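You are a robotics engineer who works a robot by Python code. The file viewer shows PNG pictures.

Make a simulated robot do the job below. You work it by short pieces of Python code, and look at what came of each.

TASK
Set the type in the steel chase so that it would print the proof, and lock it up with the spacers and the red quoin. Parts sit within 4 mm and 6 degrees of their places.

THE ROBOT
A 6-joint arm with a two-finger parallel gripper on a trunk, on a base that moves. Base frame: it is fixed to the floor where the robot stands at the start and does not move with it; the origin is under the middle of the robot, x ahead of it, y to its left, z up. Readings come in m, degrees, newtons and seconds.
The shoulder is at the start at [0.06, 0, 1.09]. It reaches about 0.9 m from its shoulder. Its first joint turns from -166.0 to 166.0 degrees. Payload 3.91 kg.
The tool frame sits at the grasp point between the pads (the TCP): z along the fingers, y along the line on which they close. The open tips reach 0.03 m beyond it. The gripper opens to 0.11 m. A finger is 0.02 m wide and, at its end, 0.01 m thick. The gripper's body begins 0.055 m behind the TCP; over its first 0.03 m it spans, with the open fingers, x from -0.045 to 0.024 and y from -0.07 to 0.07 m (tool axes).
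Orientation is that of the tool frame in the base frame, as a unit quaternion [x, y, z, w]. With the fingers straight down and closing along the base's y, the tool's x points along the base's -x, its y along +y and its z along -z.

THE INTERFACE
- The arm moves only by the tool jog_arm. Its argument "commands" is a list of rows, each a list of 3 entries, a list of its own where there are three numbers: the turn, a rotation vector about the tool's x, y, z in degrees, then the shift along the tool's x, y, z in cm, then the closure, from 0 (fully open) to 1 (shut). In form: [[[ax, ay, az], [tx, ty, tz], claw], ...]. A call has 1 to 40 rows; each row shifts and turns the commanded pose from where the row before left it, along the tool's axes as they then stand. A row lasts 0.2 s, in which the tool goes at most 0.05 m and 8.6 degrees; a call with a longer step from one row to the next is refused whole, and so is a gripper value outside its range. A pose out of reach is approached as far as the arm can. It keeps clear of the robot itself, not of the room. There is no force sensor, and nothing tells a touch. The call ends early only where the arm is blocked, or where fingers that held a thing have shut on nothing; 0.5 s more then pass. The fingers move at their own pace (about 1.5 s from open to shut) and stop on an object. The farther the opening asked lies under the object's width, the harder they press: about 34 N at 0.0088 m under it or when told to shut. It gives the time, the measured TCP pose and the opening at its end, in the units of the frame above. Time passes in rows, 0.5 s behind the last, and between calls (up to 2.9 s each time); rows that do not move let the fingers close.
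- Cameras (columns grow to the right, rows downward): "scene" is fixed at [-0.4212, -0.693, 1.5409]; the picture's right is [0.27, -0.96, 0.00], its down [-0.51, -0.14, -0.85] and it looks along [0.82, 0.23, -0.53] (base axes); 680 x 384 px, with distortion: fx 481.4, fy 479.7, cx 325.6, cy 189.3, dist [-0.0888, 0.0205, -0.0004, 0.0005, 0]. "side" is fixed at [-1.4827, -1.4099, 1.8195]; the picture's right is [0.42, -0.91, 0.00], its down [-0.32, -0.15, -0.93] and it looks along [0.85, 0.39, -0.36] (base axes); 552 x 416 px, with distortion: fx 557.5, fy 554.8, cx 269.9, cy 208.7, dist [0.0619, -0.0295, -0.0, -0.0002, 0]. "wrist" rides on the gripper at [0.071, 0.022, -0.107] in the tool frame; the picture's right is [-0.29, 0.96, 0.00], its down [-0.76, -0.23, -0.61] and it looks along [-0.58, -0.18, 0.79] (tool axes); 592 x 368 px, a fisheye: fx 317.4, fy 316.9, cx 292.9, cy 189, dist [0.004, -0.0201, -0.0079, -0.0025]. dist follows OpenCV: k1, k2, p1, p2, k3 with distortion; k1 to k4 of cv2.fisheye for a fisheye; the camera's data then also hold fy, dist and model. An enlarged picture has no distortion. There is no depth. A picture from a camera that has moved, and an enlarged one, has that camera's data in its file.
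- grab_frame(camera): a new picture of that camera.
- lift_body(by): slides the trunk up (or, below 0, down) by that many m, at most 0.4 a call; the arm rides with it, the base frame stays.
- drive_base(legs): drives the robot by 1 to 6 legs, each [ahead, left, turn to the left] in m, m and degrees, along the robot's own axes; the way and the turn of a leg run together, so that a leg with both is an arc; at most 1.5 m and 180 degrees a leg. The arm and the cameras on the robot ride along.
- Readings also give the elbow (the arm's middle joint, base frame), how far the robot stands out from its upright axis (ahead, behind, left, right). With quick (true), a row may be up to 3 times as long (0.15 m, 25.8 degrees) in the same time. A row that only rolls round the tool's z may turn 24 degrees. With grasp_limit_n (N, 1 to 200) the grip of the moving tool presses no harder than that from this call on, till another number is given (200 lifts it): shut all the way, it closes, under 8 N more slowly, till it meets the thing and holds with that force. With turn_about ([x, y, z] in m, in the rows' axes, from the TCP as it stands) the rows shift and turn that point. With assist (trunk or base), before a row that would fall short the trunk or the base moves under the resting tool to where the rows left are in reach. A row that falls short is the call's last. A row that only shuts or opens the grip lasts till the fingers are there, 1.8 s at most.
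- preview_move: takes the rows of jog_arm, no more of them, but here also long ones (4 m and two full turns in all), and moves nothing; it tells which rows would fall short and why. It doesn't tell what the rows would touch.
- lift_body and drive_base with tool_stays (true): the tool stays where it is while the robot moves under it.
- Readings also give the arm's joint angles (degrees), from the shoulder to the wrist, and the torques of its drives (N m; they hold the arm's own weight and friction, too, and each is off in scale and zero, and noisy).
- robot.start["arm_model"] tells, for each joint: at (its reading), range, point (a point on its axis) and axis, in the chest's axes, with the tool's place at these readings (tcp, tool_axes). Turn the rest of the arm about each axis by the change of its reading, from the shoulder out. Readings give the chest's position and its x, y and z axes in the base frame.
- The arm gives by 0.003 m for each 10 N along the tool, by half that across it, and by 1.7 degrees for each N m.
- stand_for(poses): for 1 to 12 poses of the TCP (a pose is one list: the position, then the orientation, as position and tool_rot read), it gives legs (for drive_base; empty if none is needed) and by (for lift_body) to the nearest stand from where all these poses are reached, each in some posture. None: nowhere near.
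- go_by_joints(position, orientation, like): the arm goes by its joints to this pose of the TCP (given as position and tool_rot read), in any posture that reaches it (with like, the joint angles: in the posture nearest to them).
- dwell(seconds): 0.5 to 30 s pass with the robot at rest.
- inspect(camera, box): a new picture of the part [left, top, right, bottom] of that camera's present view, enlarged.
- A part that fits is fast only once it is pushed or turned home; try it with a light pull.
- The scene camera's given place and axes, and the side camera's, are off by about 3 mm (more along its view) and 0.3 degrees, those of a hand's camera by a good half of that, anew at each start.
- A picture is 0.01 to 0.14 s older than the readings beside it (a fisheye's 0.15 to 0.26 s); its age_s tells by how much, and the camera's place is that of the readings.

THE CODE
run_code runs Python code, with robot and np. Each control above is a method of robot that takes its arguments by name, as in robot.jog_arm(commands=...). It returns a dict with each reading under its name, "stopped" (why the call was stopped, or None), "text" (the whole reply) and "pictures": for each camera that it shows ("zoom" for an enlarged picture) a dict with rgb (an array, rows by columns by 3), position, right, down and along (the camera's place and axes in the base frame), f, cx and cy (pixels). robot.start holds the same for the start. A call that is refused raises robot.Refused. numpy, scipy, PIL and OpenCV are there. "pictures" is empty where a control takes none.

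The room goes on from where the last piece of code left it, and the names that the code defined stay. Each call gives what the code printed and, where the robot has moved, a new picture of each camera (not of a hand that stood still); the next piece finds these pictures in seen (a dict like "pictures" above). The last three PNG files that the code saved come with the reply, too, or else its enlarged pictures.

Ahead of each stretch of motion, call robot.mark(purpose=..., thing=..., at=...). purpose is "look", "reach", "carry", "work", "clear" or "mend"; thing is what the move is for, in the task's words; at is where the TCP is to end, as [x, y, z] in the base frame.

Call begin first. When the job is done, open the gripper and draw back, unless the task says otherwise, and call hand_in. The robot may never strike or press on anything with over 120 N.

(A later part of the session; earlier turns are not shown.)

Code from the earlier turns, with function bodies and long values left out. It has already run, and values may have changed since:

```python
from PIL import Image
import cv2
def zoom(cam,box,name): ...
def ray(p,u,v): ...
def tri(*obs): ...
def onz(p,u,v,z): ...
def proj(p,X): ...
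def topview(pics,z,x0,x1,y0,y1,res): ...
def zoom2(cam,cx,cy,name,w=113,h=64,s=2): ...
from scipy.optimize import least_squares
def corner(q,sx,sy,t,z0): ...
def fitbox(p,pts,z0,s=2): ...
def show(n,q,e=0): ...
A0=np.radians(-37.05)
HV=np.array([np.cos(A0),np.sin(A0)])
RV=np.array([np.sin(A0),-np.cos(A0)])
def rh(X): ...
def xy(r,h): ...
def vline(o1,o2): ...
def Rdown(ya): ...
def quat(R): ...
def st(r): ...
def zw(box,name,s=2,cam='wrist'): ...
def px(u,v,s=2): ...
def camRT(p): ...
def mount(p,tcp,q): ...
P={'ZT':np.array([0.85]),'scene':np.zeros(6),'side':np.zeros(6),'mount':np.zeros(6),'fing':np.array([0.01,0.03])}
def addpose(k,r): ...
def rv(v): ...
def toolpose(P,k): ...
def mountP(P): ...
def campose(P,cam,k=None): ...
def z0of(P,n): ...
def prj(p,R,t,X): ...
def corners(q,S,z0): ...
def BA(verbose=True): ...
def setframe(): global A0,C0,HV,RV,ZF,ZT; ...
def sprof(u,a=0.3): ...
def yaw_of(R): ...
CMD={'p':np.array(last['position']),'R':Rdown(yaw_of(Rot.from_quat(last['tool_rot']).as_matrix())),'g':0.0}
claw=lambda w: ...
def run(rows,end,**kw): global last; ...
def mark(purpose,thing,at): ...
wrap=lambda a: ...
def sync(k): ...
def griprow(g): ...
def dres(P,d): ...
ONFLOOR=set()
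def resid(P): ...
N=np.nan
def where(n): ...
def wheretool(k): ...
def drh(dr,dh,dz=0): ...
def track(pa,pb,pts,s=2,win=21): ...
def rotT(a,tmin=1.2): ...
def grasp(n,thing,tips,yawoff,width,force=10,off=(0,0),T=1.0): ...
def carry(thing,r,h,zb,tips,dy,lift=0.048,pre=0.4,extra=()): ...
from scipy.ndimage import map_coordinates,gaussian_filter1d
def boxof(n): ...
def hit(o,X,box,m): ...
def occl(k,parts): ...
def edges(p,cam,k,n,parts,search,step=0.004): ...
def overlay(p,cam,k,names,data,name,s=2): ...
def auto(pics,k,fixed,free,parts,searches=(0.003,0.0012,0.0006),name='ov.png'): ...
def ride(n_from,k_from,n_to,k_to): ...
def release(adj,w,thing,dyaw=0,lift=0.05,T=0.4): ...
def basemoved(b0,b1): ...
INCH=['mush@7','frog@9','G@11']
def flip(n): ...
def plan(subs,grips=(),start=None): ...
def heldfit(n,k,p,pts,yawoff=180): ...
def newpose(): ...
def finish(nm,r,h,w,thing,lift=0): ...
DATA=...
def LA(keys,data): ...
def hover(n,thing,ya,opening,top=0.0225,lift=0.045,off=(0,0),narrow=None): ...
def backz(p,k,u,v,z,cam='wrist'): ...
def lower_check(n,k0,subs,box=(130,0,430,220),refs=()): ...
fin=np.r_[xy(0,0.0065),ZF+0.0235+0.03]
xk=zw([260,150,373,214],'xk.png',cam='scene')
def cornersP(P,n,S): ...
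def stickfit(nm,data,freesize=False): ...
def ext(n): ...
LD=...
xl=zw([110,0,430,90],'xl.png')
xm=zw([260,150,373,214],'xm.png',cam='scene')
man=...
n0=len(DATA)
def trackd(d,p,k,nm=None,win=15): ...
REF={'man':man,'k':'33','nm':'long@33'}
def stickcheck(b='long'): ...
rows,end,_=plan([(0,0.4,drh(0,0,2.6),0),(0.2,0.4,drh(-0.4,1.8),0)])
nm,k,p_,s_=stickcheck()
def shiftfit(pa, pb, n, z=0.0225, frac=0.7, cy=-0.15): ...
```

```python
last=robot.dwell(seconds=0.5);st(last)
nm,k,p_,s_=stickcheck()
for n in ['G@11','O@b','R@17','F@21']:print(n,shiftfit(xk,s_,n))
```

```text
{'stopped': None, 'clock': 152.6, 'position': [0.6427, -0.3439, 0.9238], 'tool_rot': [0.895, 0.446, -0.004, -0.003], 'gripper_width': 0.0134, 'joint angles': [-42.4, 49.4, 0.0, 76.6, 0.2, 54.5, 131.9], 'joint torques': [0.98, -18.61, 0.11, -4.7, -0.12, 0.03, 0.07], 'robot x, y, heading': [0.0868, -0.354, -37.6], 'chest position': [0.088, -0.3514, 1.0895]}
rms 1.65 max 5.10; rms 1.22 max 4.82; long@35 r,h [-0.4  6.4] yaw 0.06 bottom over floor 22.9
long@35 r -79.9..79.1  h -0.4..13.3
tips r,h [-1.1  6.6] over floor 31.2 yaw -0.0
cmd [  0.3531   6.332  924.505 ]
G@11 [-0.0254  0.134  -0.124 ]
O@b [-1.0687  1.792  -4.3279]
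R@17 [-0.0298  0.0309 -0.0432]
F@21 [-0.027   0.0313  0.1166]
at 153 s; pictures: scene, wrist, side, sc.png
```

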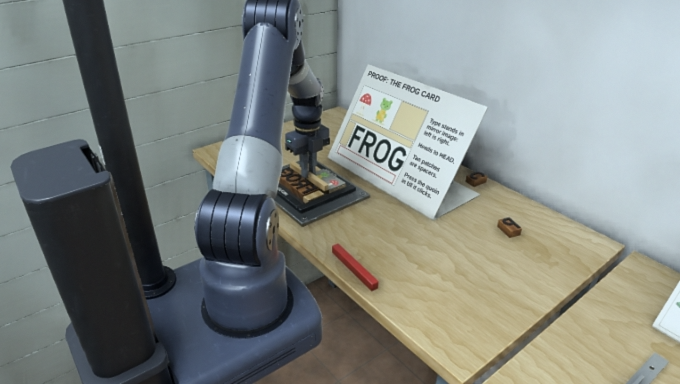

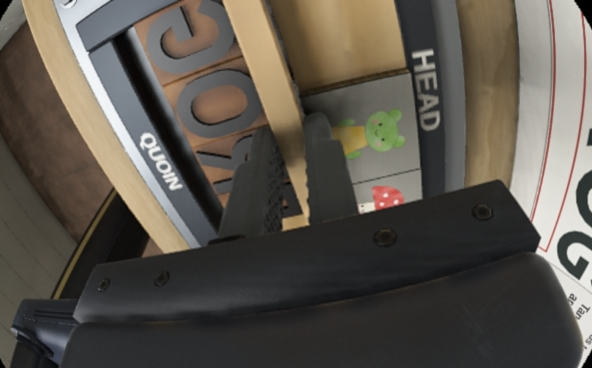

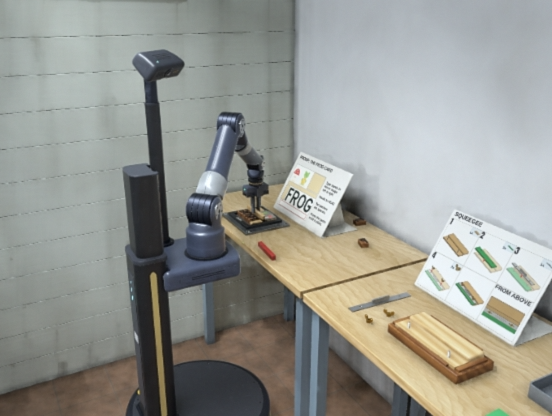

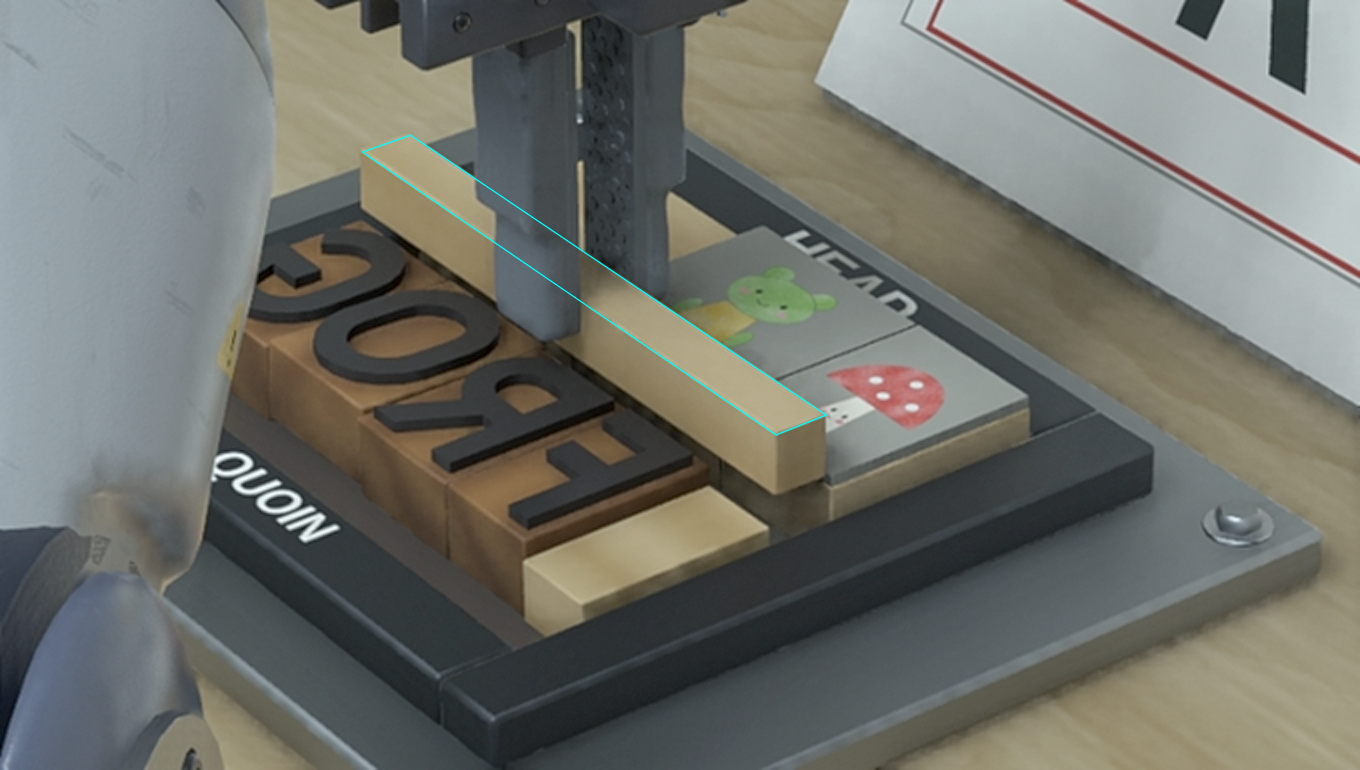

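```python
mark('mend','long spacer',CMD['p']+[0,0,0.002])
rows,end,_=plan([(0,0.4,drh(0.3,0.0,2.0),0)]);run(rows+griprow(1.0)*2,end)
nm,k,p_,s_=stickcheck()
for n in ['G@11','O@b','R@17','F@21']:print(n,shiftfit(xk,s_,n))
```

```text
t 153.5 stopped None open 13.4 pos [ 0.643  -0.3431  0.9243] meas-cmd mm [ 1.4  1.8 -2.2] rot [-0.15  0.56 -0.13] q [-42.5, 49.2, 0.0, 76.5, 0.0, 54.8, 132.1] tau [0.37, -19.76, 0.27, -5.44, -0.03, 0.02, 0.02] chest z 1.0895
rms 25.15 max 117.76; rms 17.36 max 117.50; long@36 r,h [-0.1  6.3] yaw 0.11 bottom over floor 24.3
long@36 r -79.6..79.4  h -0.6..13.2
tips r,h [-0.8  6.5] over floor 32.6 yaw 0.05
cmd [  0.6531   6.332  926.505 ]
G@11 [ 0.0085  0.1555 -0.2023]
O@b [ 0.0111  0.2892 -0.1778]
R@17 [ 0.06   -0.0024 -0.0054]
F@21 [-0.0631  0.0407  0.233 ]
at 154 s; pictures: scene, wrist, side, sc.png
```

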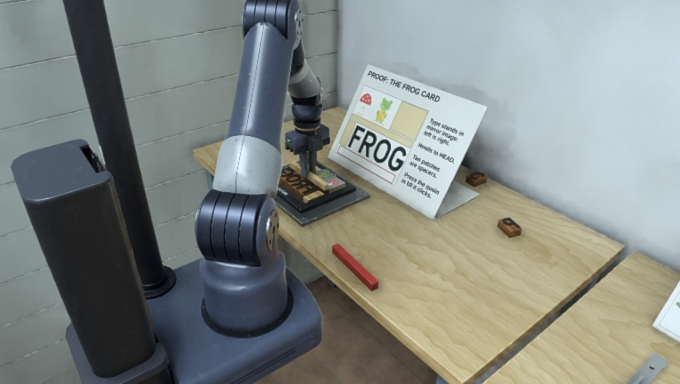

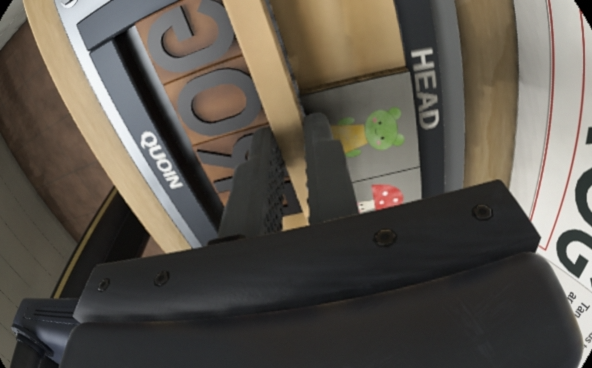

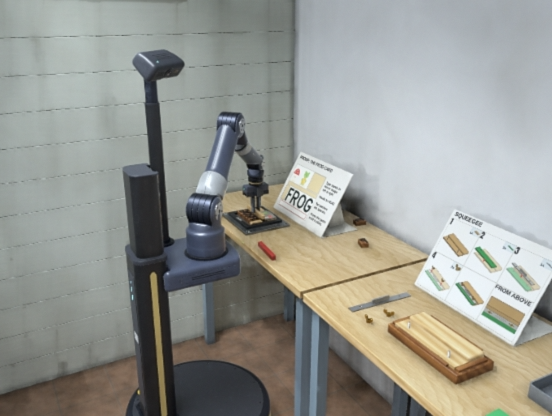

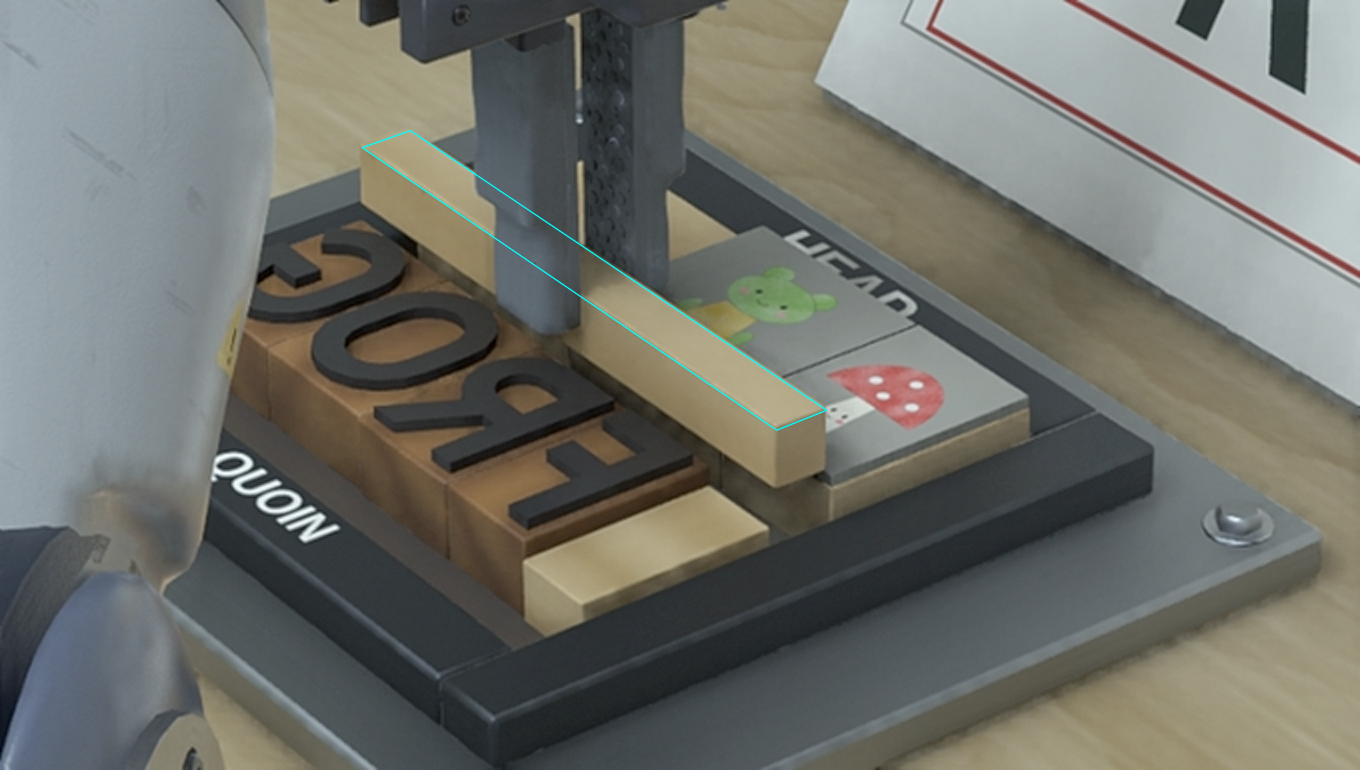

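```python
mark('carry','long spacer',fin)
rows,end,_=plan([(0,0.2,drh(0,0.55),-0.05),(0.1,0.5,drh(0,0,-4.5),0)]);run(rows+griprow(1.0),end)
nm,k,p_,s_=stickcheck()
for n in ['G@11','O@b']:print(n,shiftfit(xk,s_,n))
```

```text
t 154.5 stopped None open 13.4 pos [ 0.6436 -0.344   0.9204] meas-cmd mm [ 1.6  1.2 -1.6] rot [-0.05  0.62 -0.08] q [-42.4, 49.7, 0.0, 76.5, 0.0, 54.4, 132.0] tau [0.69, -19.33, 0.08, -5.3, -0.03, -0.12, -0.01] chest z 1.0895
rms 23.07 max 104.68; rms 15.92 max 104.15; long@37 r,h [0.1 6.9] yaw 0.05 bottom over floor 22.5
long@37 r -79.4..79.6  h 0.1..13.8
tips r,h [-0.6  7.1] over floor 30.8 yaw -0.01
cmd [  0.6531   6.882  922.005 ]
G@11 [0.0228 0.1863 0.2421]
O@b [-0.0046  0.3149 -0.2682]
at 154 s; pictures: scene, wrist, side, sc.png
```

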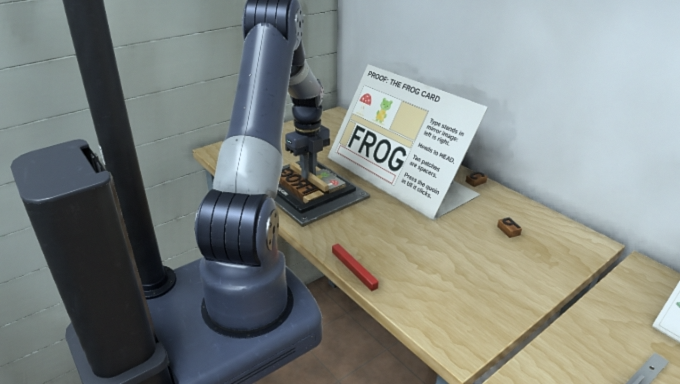

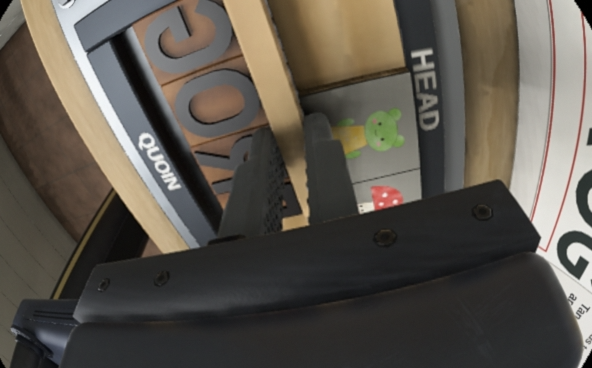

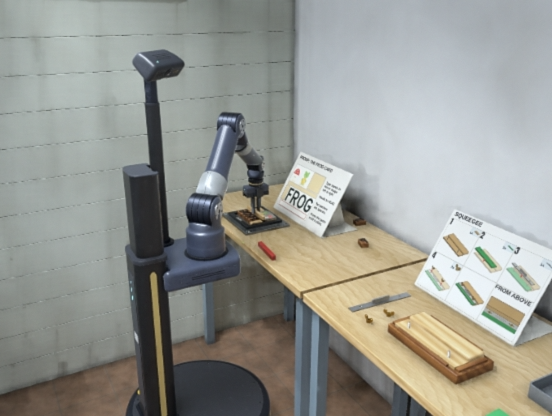

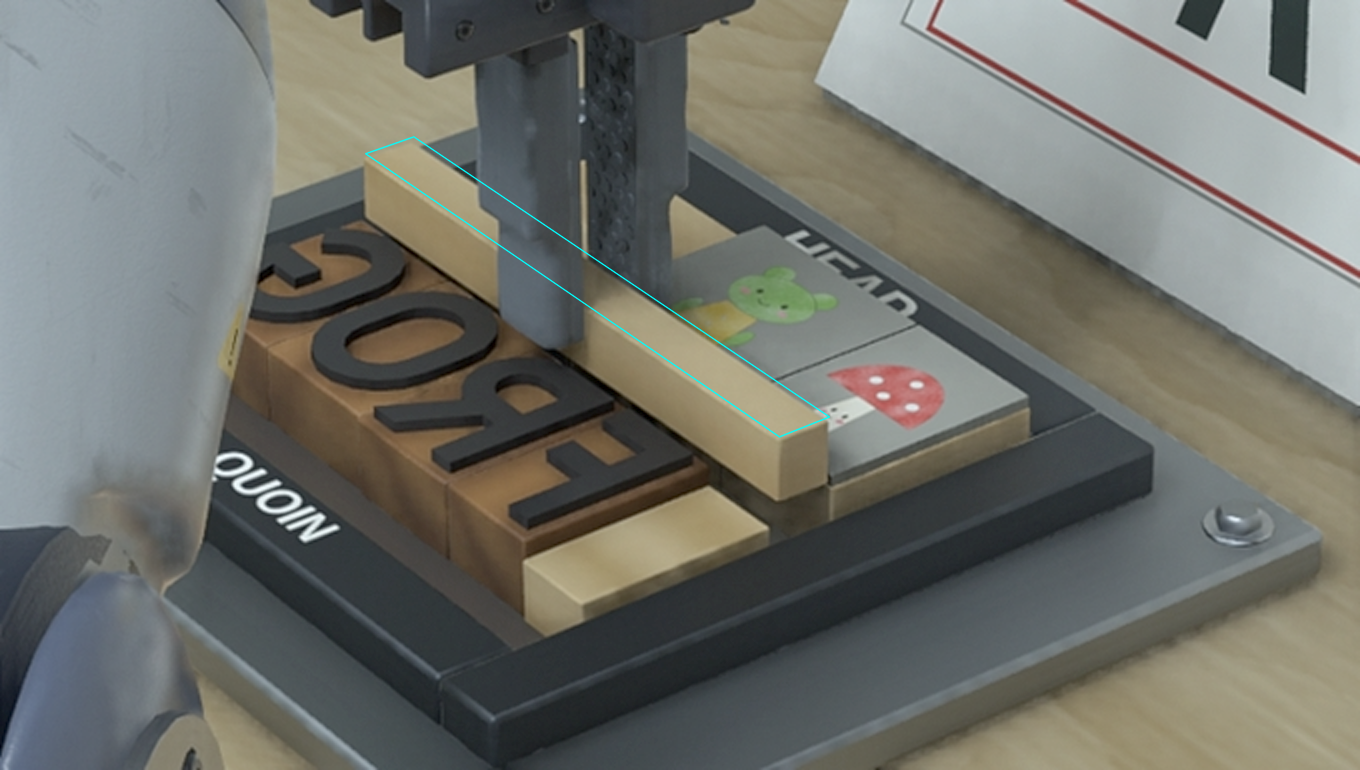

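```python
rows,end,_=plan([(0,0.6,drh(0,0,-6.0),0)]);run(rows+griprow(1.0),end)
nm,k,p_,s_=stickcheck()
```

```text
t 155.3 stopped None open 13.4 pos [ 0.6435 -0.3433  0.9166] meas-cmd mm [1.5 1.9 0.6] rot [-0.15  0.56 -0.08] q [-42.5, 50.2, 0.0, 76.6, 0.0, 53.7, 132.1] tau [0.58, -19.57, 0.07, -5.11, -0.08, -0.07, 0.03] chest z 1.0895
rms 3.91 max 15.93; rms 2.86 max 16.20; long@38 r,h [-0.2  6.5] yaw 0.16 bottom over floor 16.2
long@38 r -79.8..79.3  h -0.5..13.5
tips r,h [-0.9  6.7] over floor 24.5 yaw 0.1
cmd [  0.6531   6.882  916.005 ]
at 155 s; pictures: scene, wrist, side, sc.png
```

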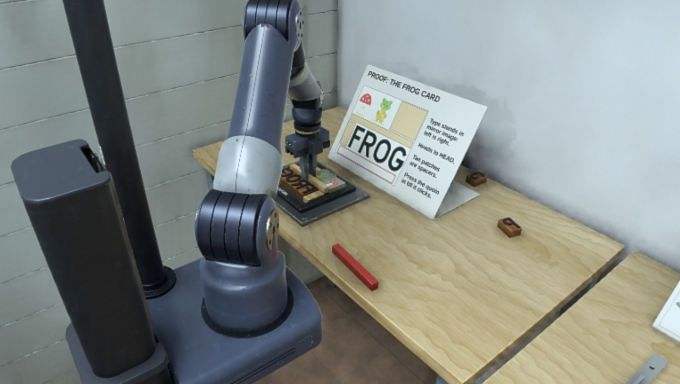

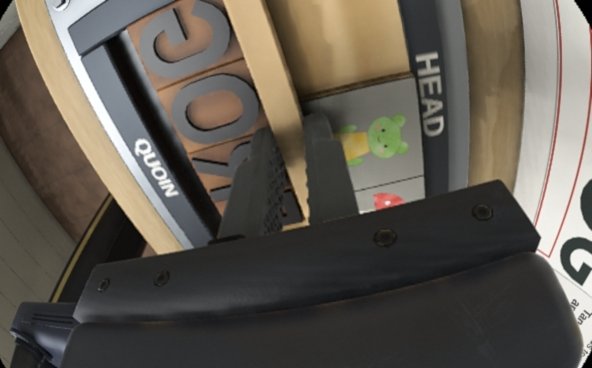

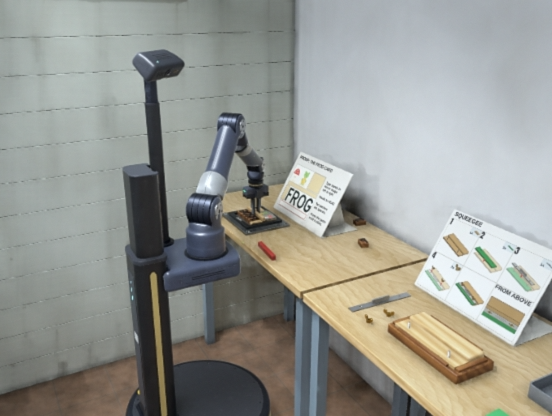

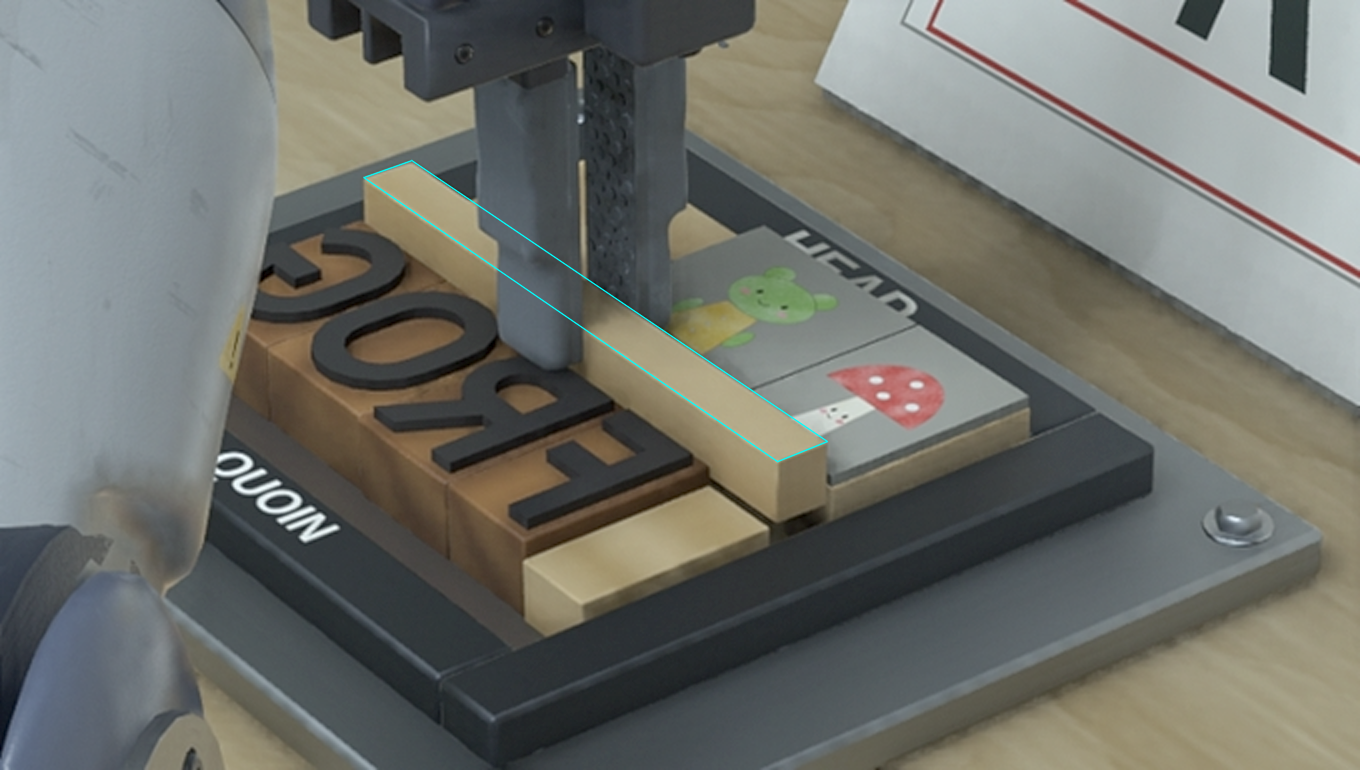

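```python
rows,end,_=plan([(0,0.2,drh(0.5,0.1,-0.8),0)]);rows+=griprow(1.0)*2+griprow(claw(0.019));end['g']=claw(0.019)
run(rows,end);k=newpose()
xn=zw([110,0,430,90],'xn.png');xo=zw([260,150,373,214],'xo.png',cam='scene')
```

```text
t 156.4 stopped None open 19.2 pos [ 0.6433 -0.3428  0.9148] meas-cmd mm [ 1.5  2.8 -0.4] rot [ 0.1   0.31 -0.08] q [-42.5, 50.0, 0.0, 77.1, 0.1, 53.2, 132.0] tau [1.89, -17.24, 0.18, -5.12, -0.31, -0.16, 0.0] chest z 1.0895
at 156 s; pictures: scene, wrist, side, xn.png, xo.png
```

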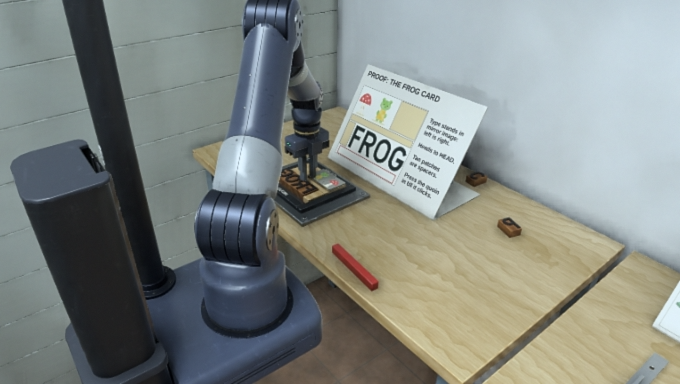

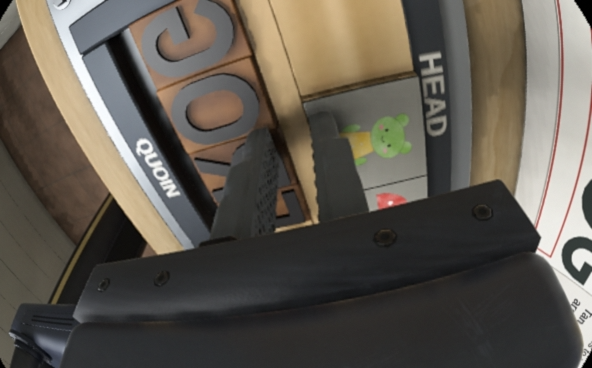

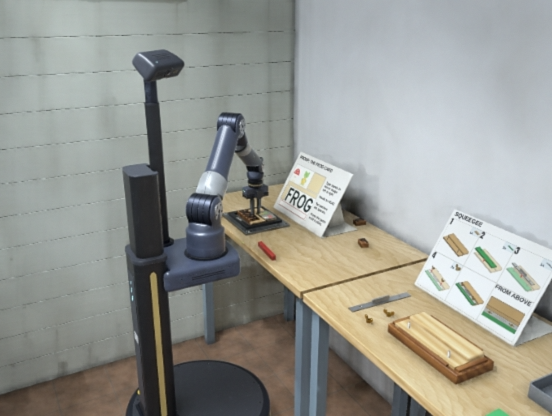

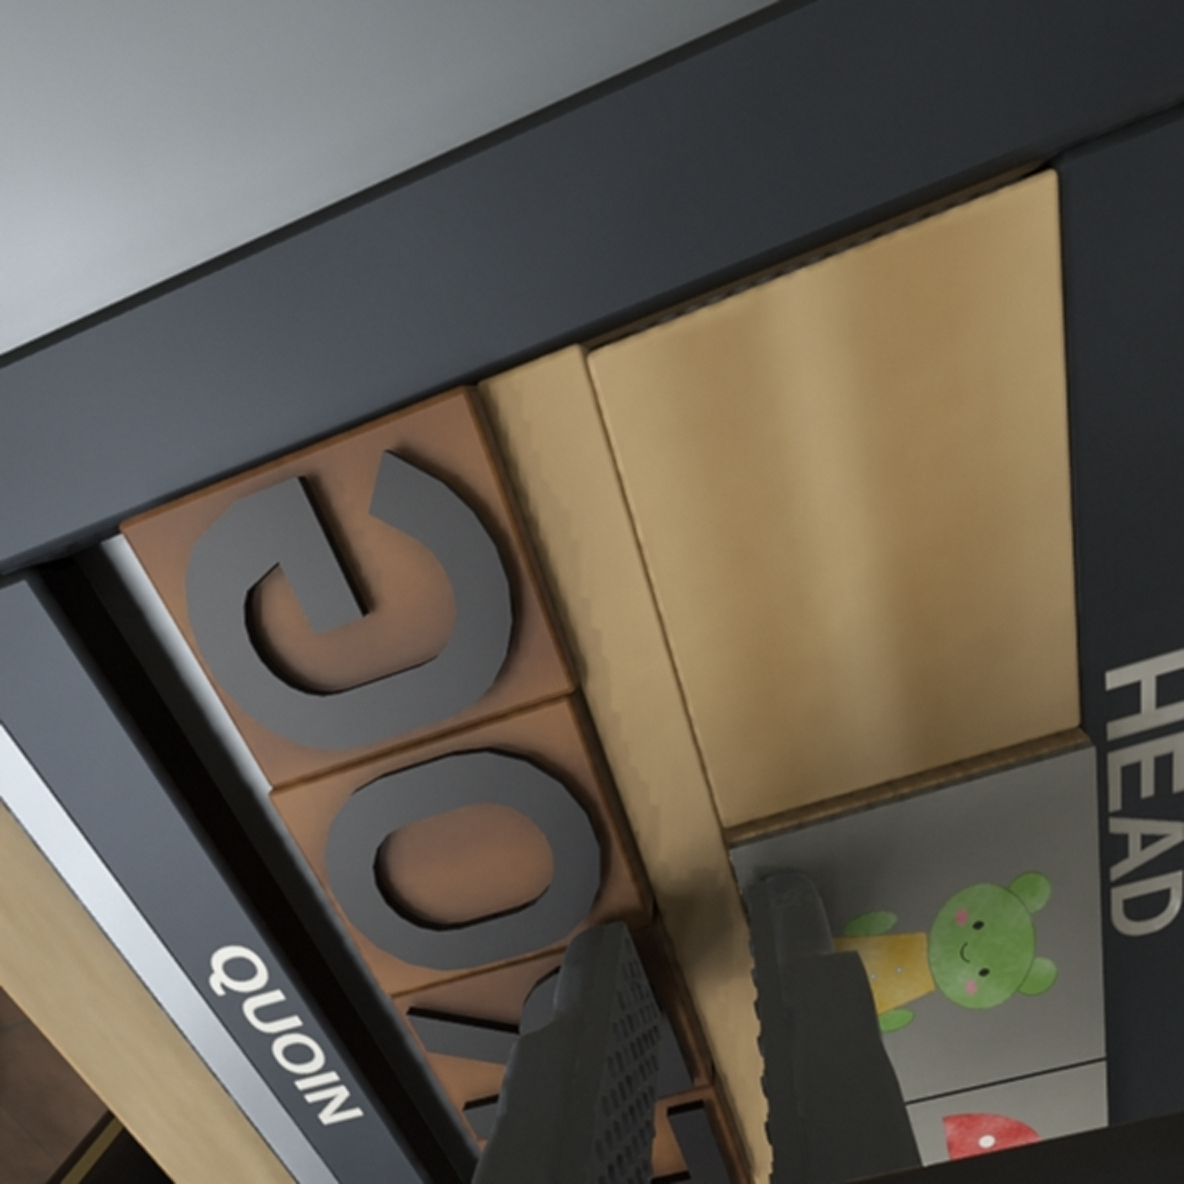

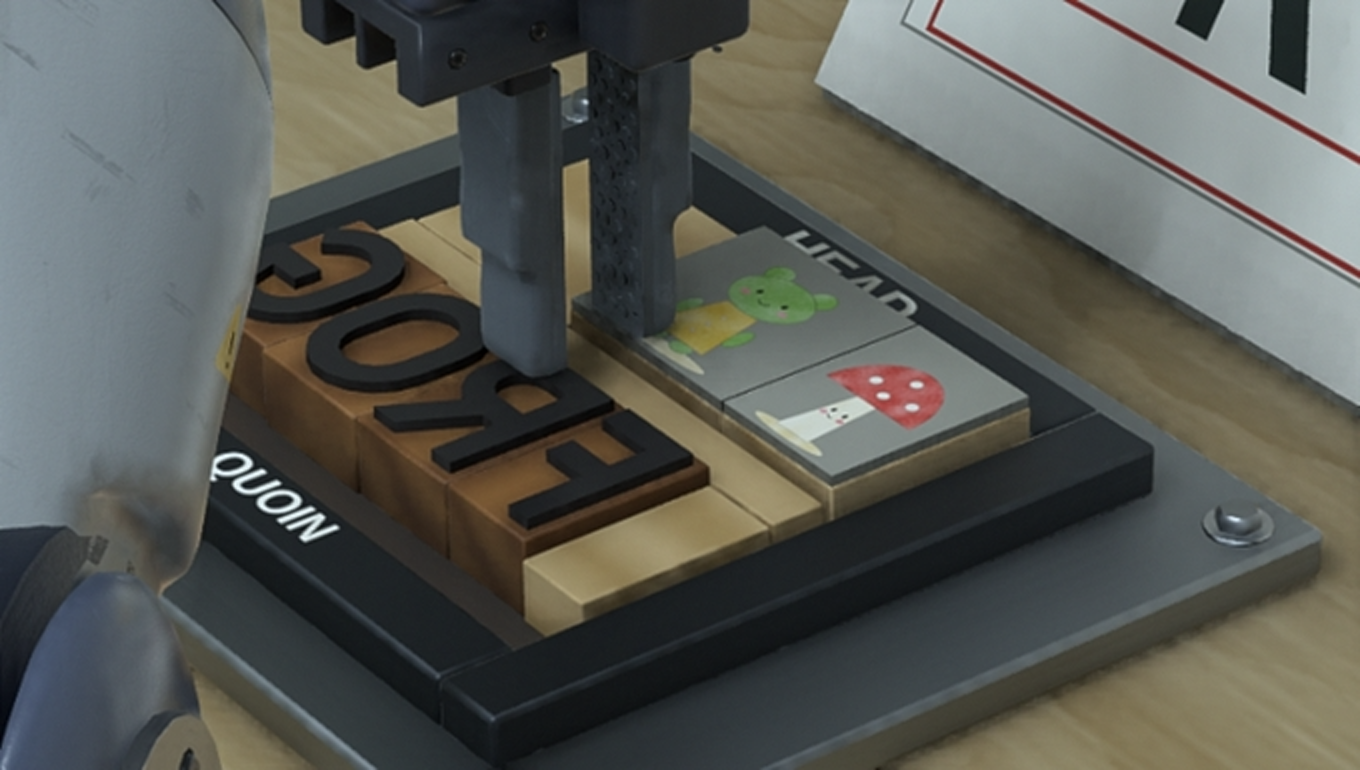

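```python
for n in ['G@11','O@b','R@17','F@21']:print(n,shiftfit(xk,xo,n,frac=0.3))
P['long@f']=np.r_[xy(0.0,0.0068),A0,ZF];ONFLOOR.add('long@f');INCH.append('long@f')
hover('quoin','red quoin',wrap(np.degrees(P['quoin'][2])-yaw_of(CMD['R'])),0.036,top=0.02,lift=0.025);k=newpose();print(k)
xp=zw([110,0,430,90],'xp.png');xr=zw([300,230,413,294],'xr.png',cam='scene');xs=zw([260,150,373,214],'xs.png',cam='scene')
```

```text
G@11 [ 0.0561  0.0266 -0.1742]
O@b [ 0.0897 -1.0471 -0.0519]
R@17 [0.0079 0.0661 0.1025]
F@21 [0.0947 0.0253 0.1027]
t 160.2 stopped None open 36.5 pos [ 0.3515 -0.5348  0.914 ] meas-cmd mm [-0.   1.2  0. ] rot [0.16 0.2  0.16] q [-3.4, 26.2, 0.0, 126.2, -0.1, 28.0, 98.1] tau [0.16, -9.89, 0.24, -2.73, 0.01, 0.0, 0.08] chest z 1.0902
40
at 160 s; pictures: scene, wrist, side, xp.png, xr.png, xs.png
```

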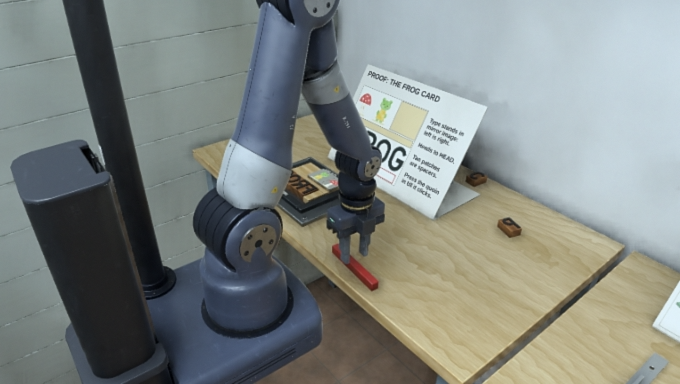

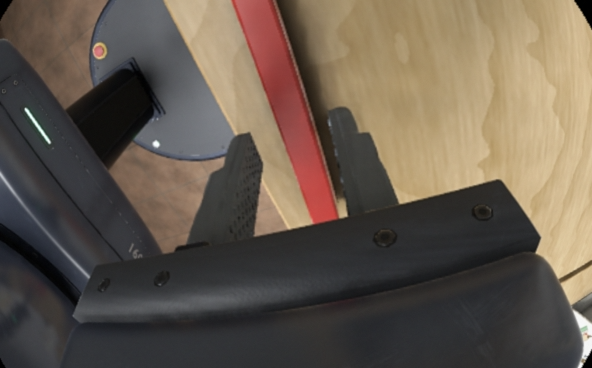

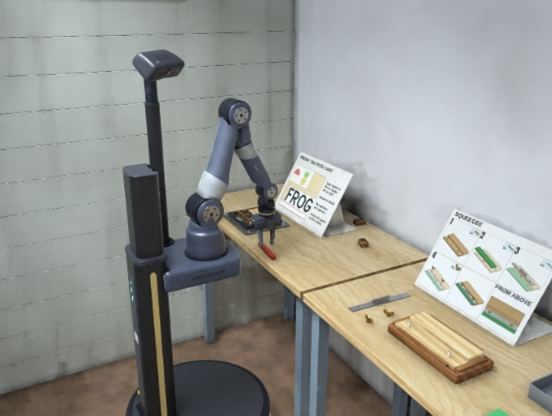

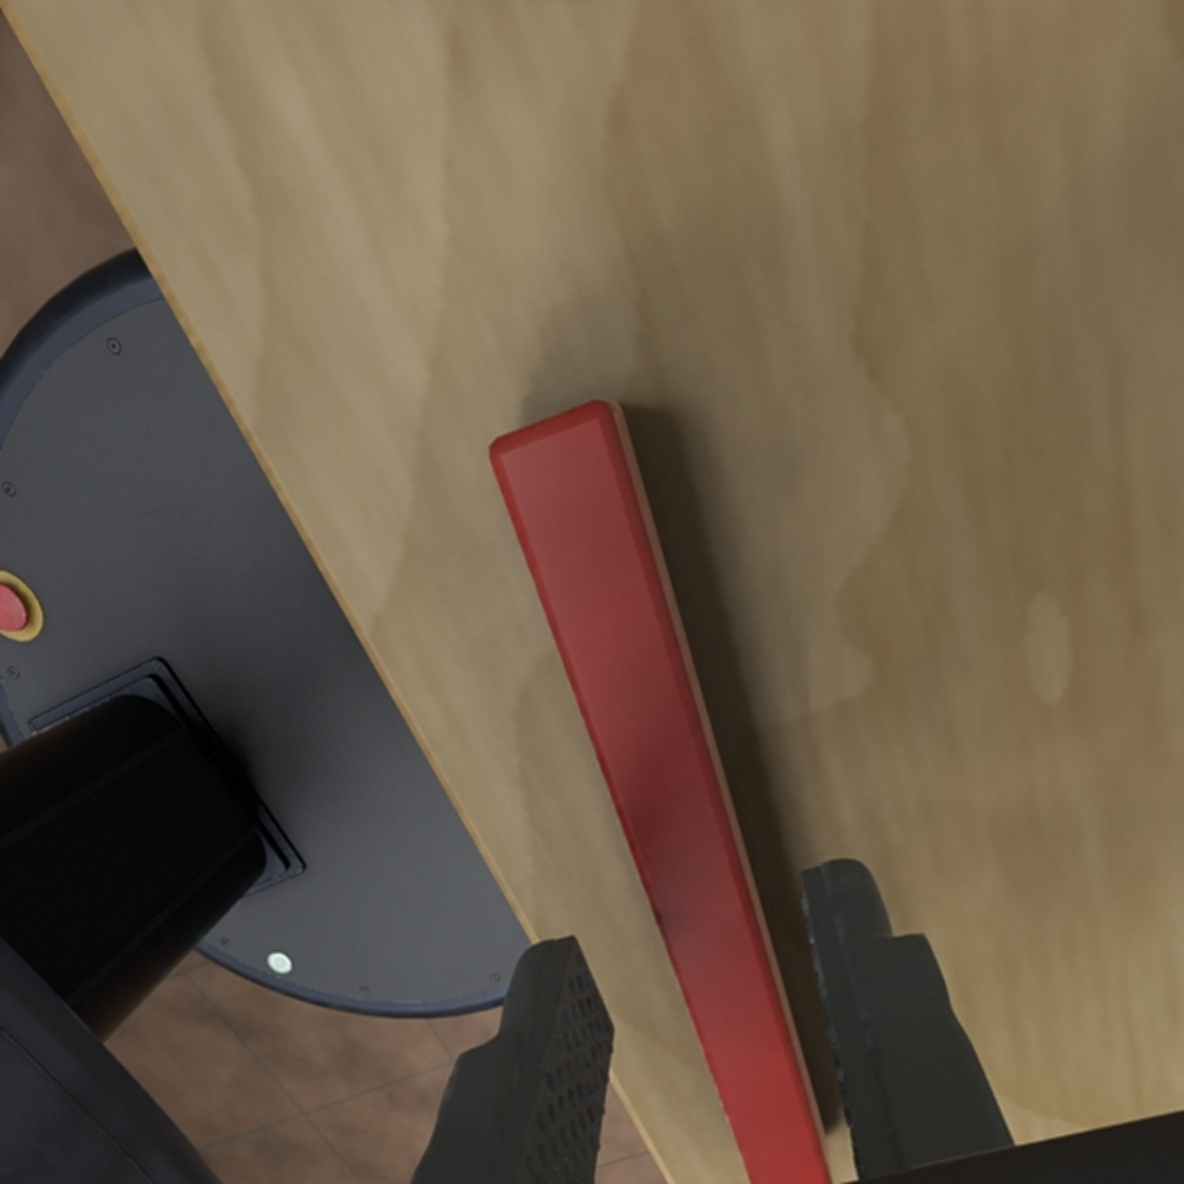

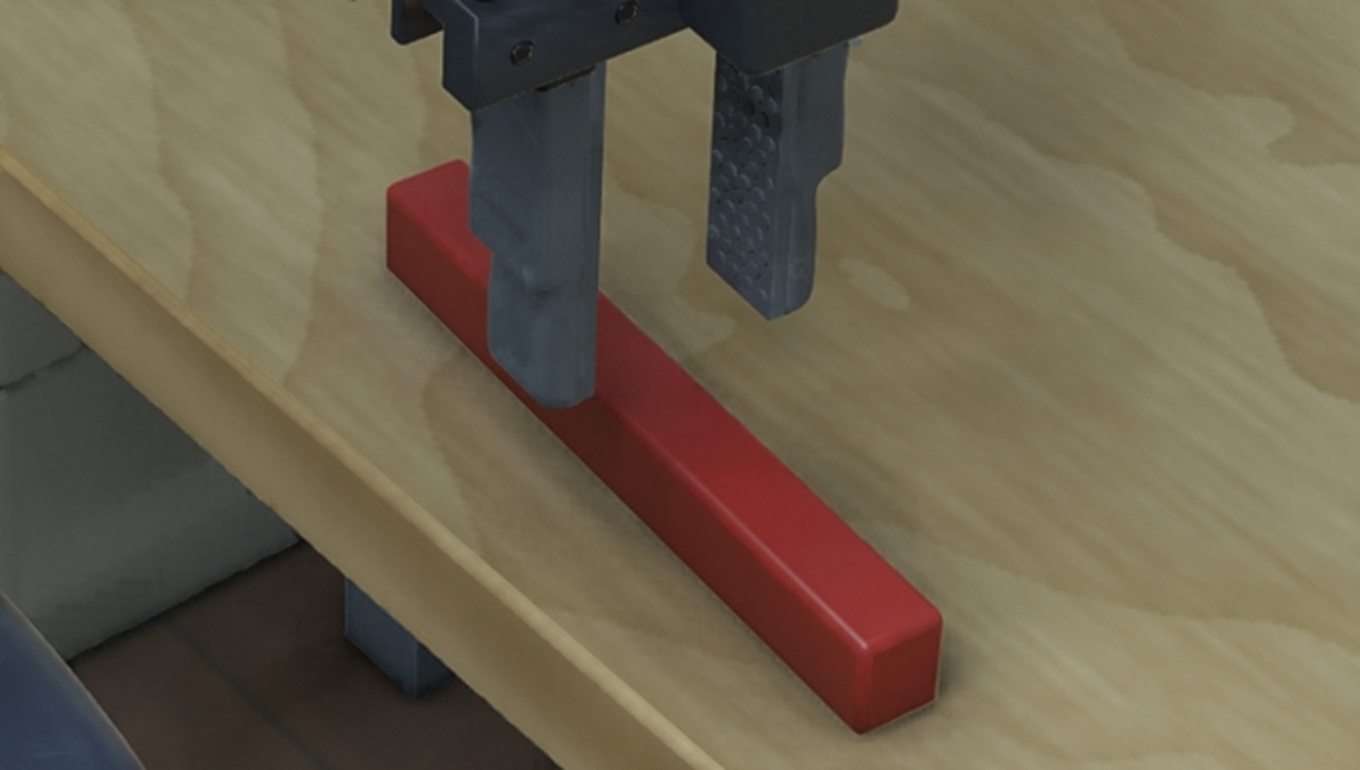

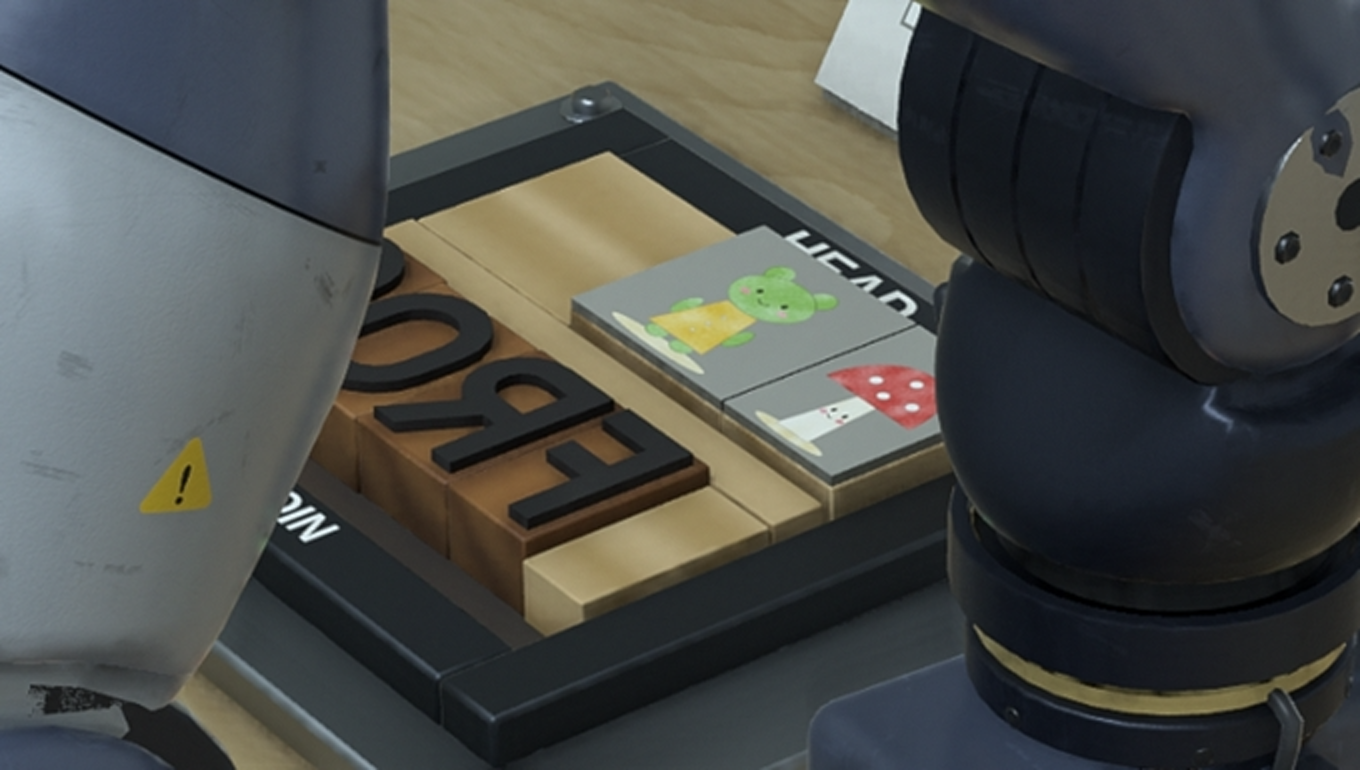

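```python
P['O@b'][:2]-=HV*0.00105
LA(['pose_40'],[(xp,'wrist','40','quoin',[(N,-1,1,493,470),(N,-1,1,747,1182),(-1,N,1,505,436),(-1,N,1,592,402),(N,1,0,628,425),(N,1,0,820,1120)],2),
(xr,'scene','40','fing',[(1,1,0,707,262),(-1,1,0,769,320),(-1,-1,0,595,395)],2)])
sync('40')
grasp('quoin','red quoin',0.0115,0,0.0169,force=11)
tg=np.r_[xy(0,-0.0605),ZF+0.027+0.0115+0.03];d=tg-CMD['p'];dy=wrap(np.degrees(A0)-yaw_of(CMD['R']))
rows,end,path=plan([(0,1.2,[0,0,0.047],0),(0.4,2.2,[d[0],d[1],0],dy),(2.2,0.6,[0,0,d[2]-0.047],0)])
mark('carry','red quoin',tg-[0,0,0.014]);run(rows+griprow(1.0),end);k=newpose();print(k)
xt=zw([140,0,480,100],'xt.png');xu=zw([250,150,363,214],'xu.png',cam='scene')
```

```text
rms 0.50 max 1.62; true-cmd [ 0.3044  0.4772 -0.326 ] yaw 0.18640513554313998
t 163.1 stopped None open 17.7 pos [ 0.3511 -0.5349  0.8931] meas-cmd mm [-0.4  1.1  1.6] rot [ 0.02  0.51 -0.35] q [-3.6, 30.7, 0.0, 126.5, -0.4, 23.2, 99.0] tau [-0.16, -9.97, -0.04, -2.53, 0.01, -0.03, 0.06] chest z 1.0902
t 166.6 stopped None open 17.7 pos [ 0.5889 -0.3024  0.9286] meas-cmd mm [ 0.2  1.6 -1.5] rot [-0.05  0.36 -0.27] q [-48.1, 43.2, 0.0, 87.4, 0.1, 49.6, 138.0] tau [0.6, -18.45, 0.14, -5.03, -0.01, -0.03, 0.01] chest z 1.0894
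41
at 167 s; pictures: scene, wrist, side, xt.png, xu.png
```

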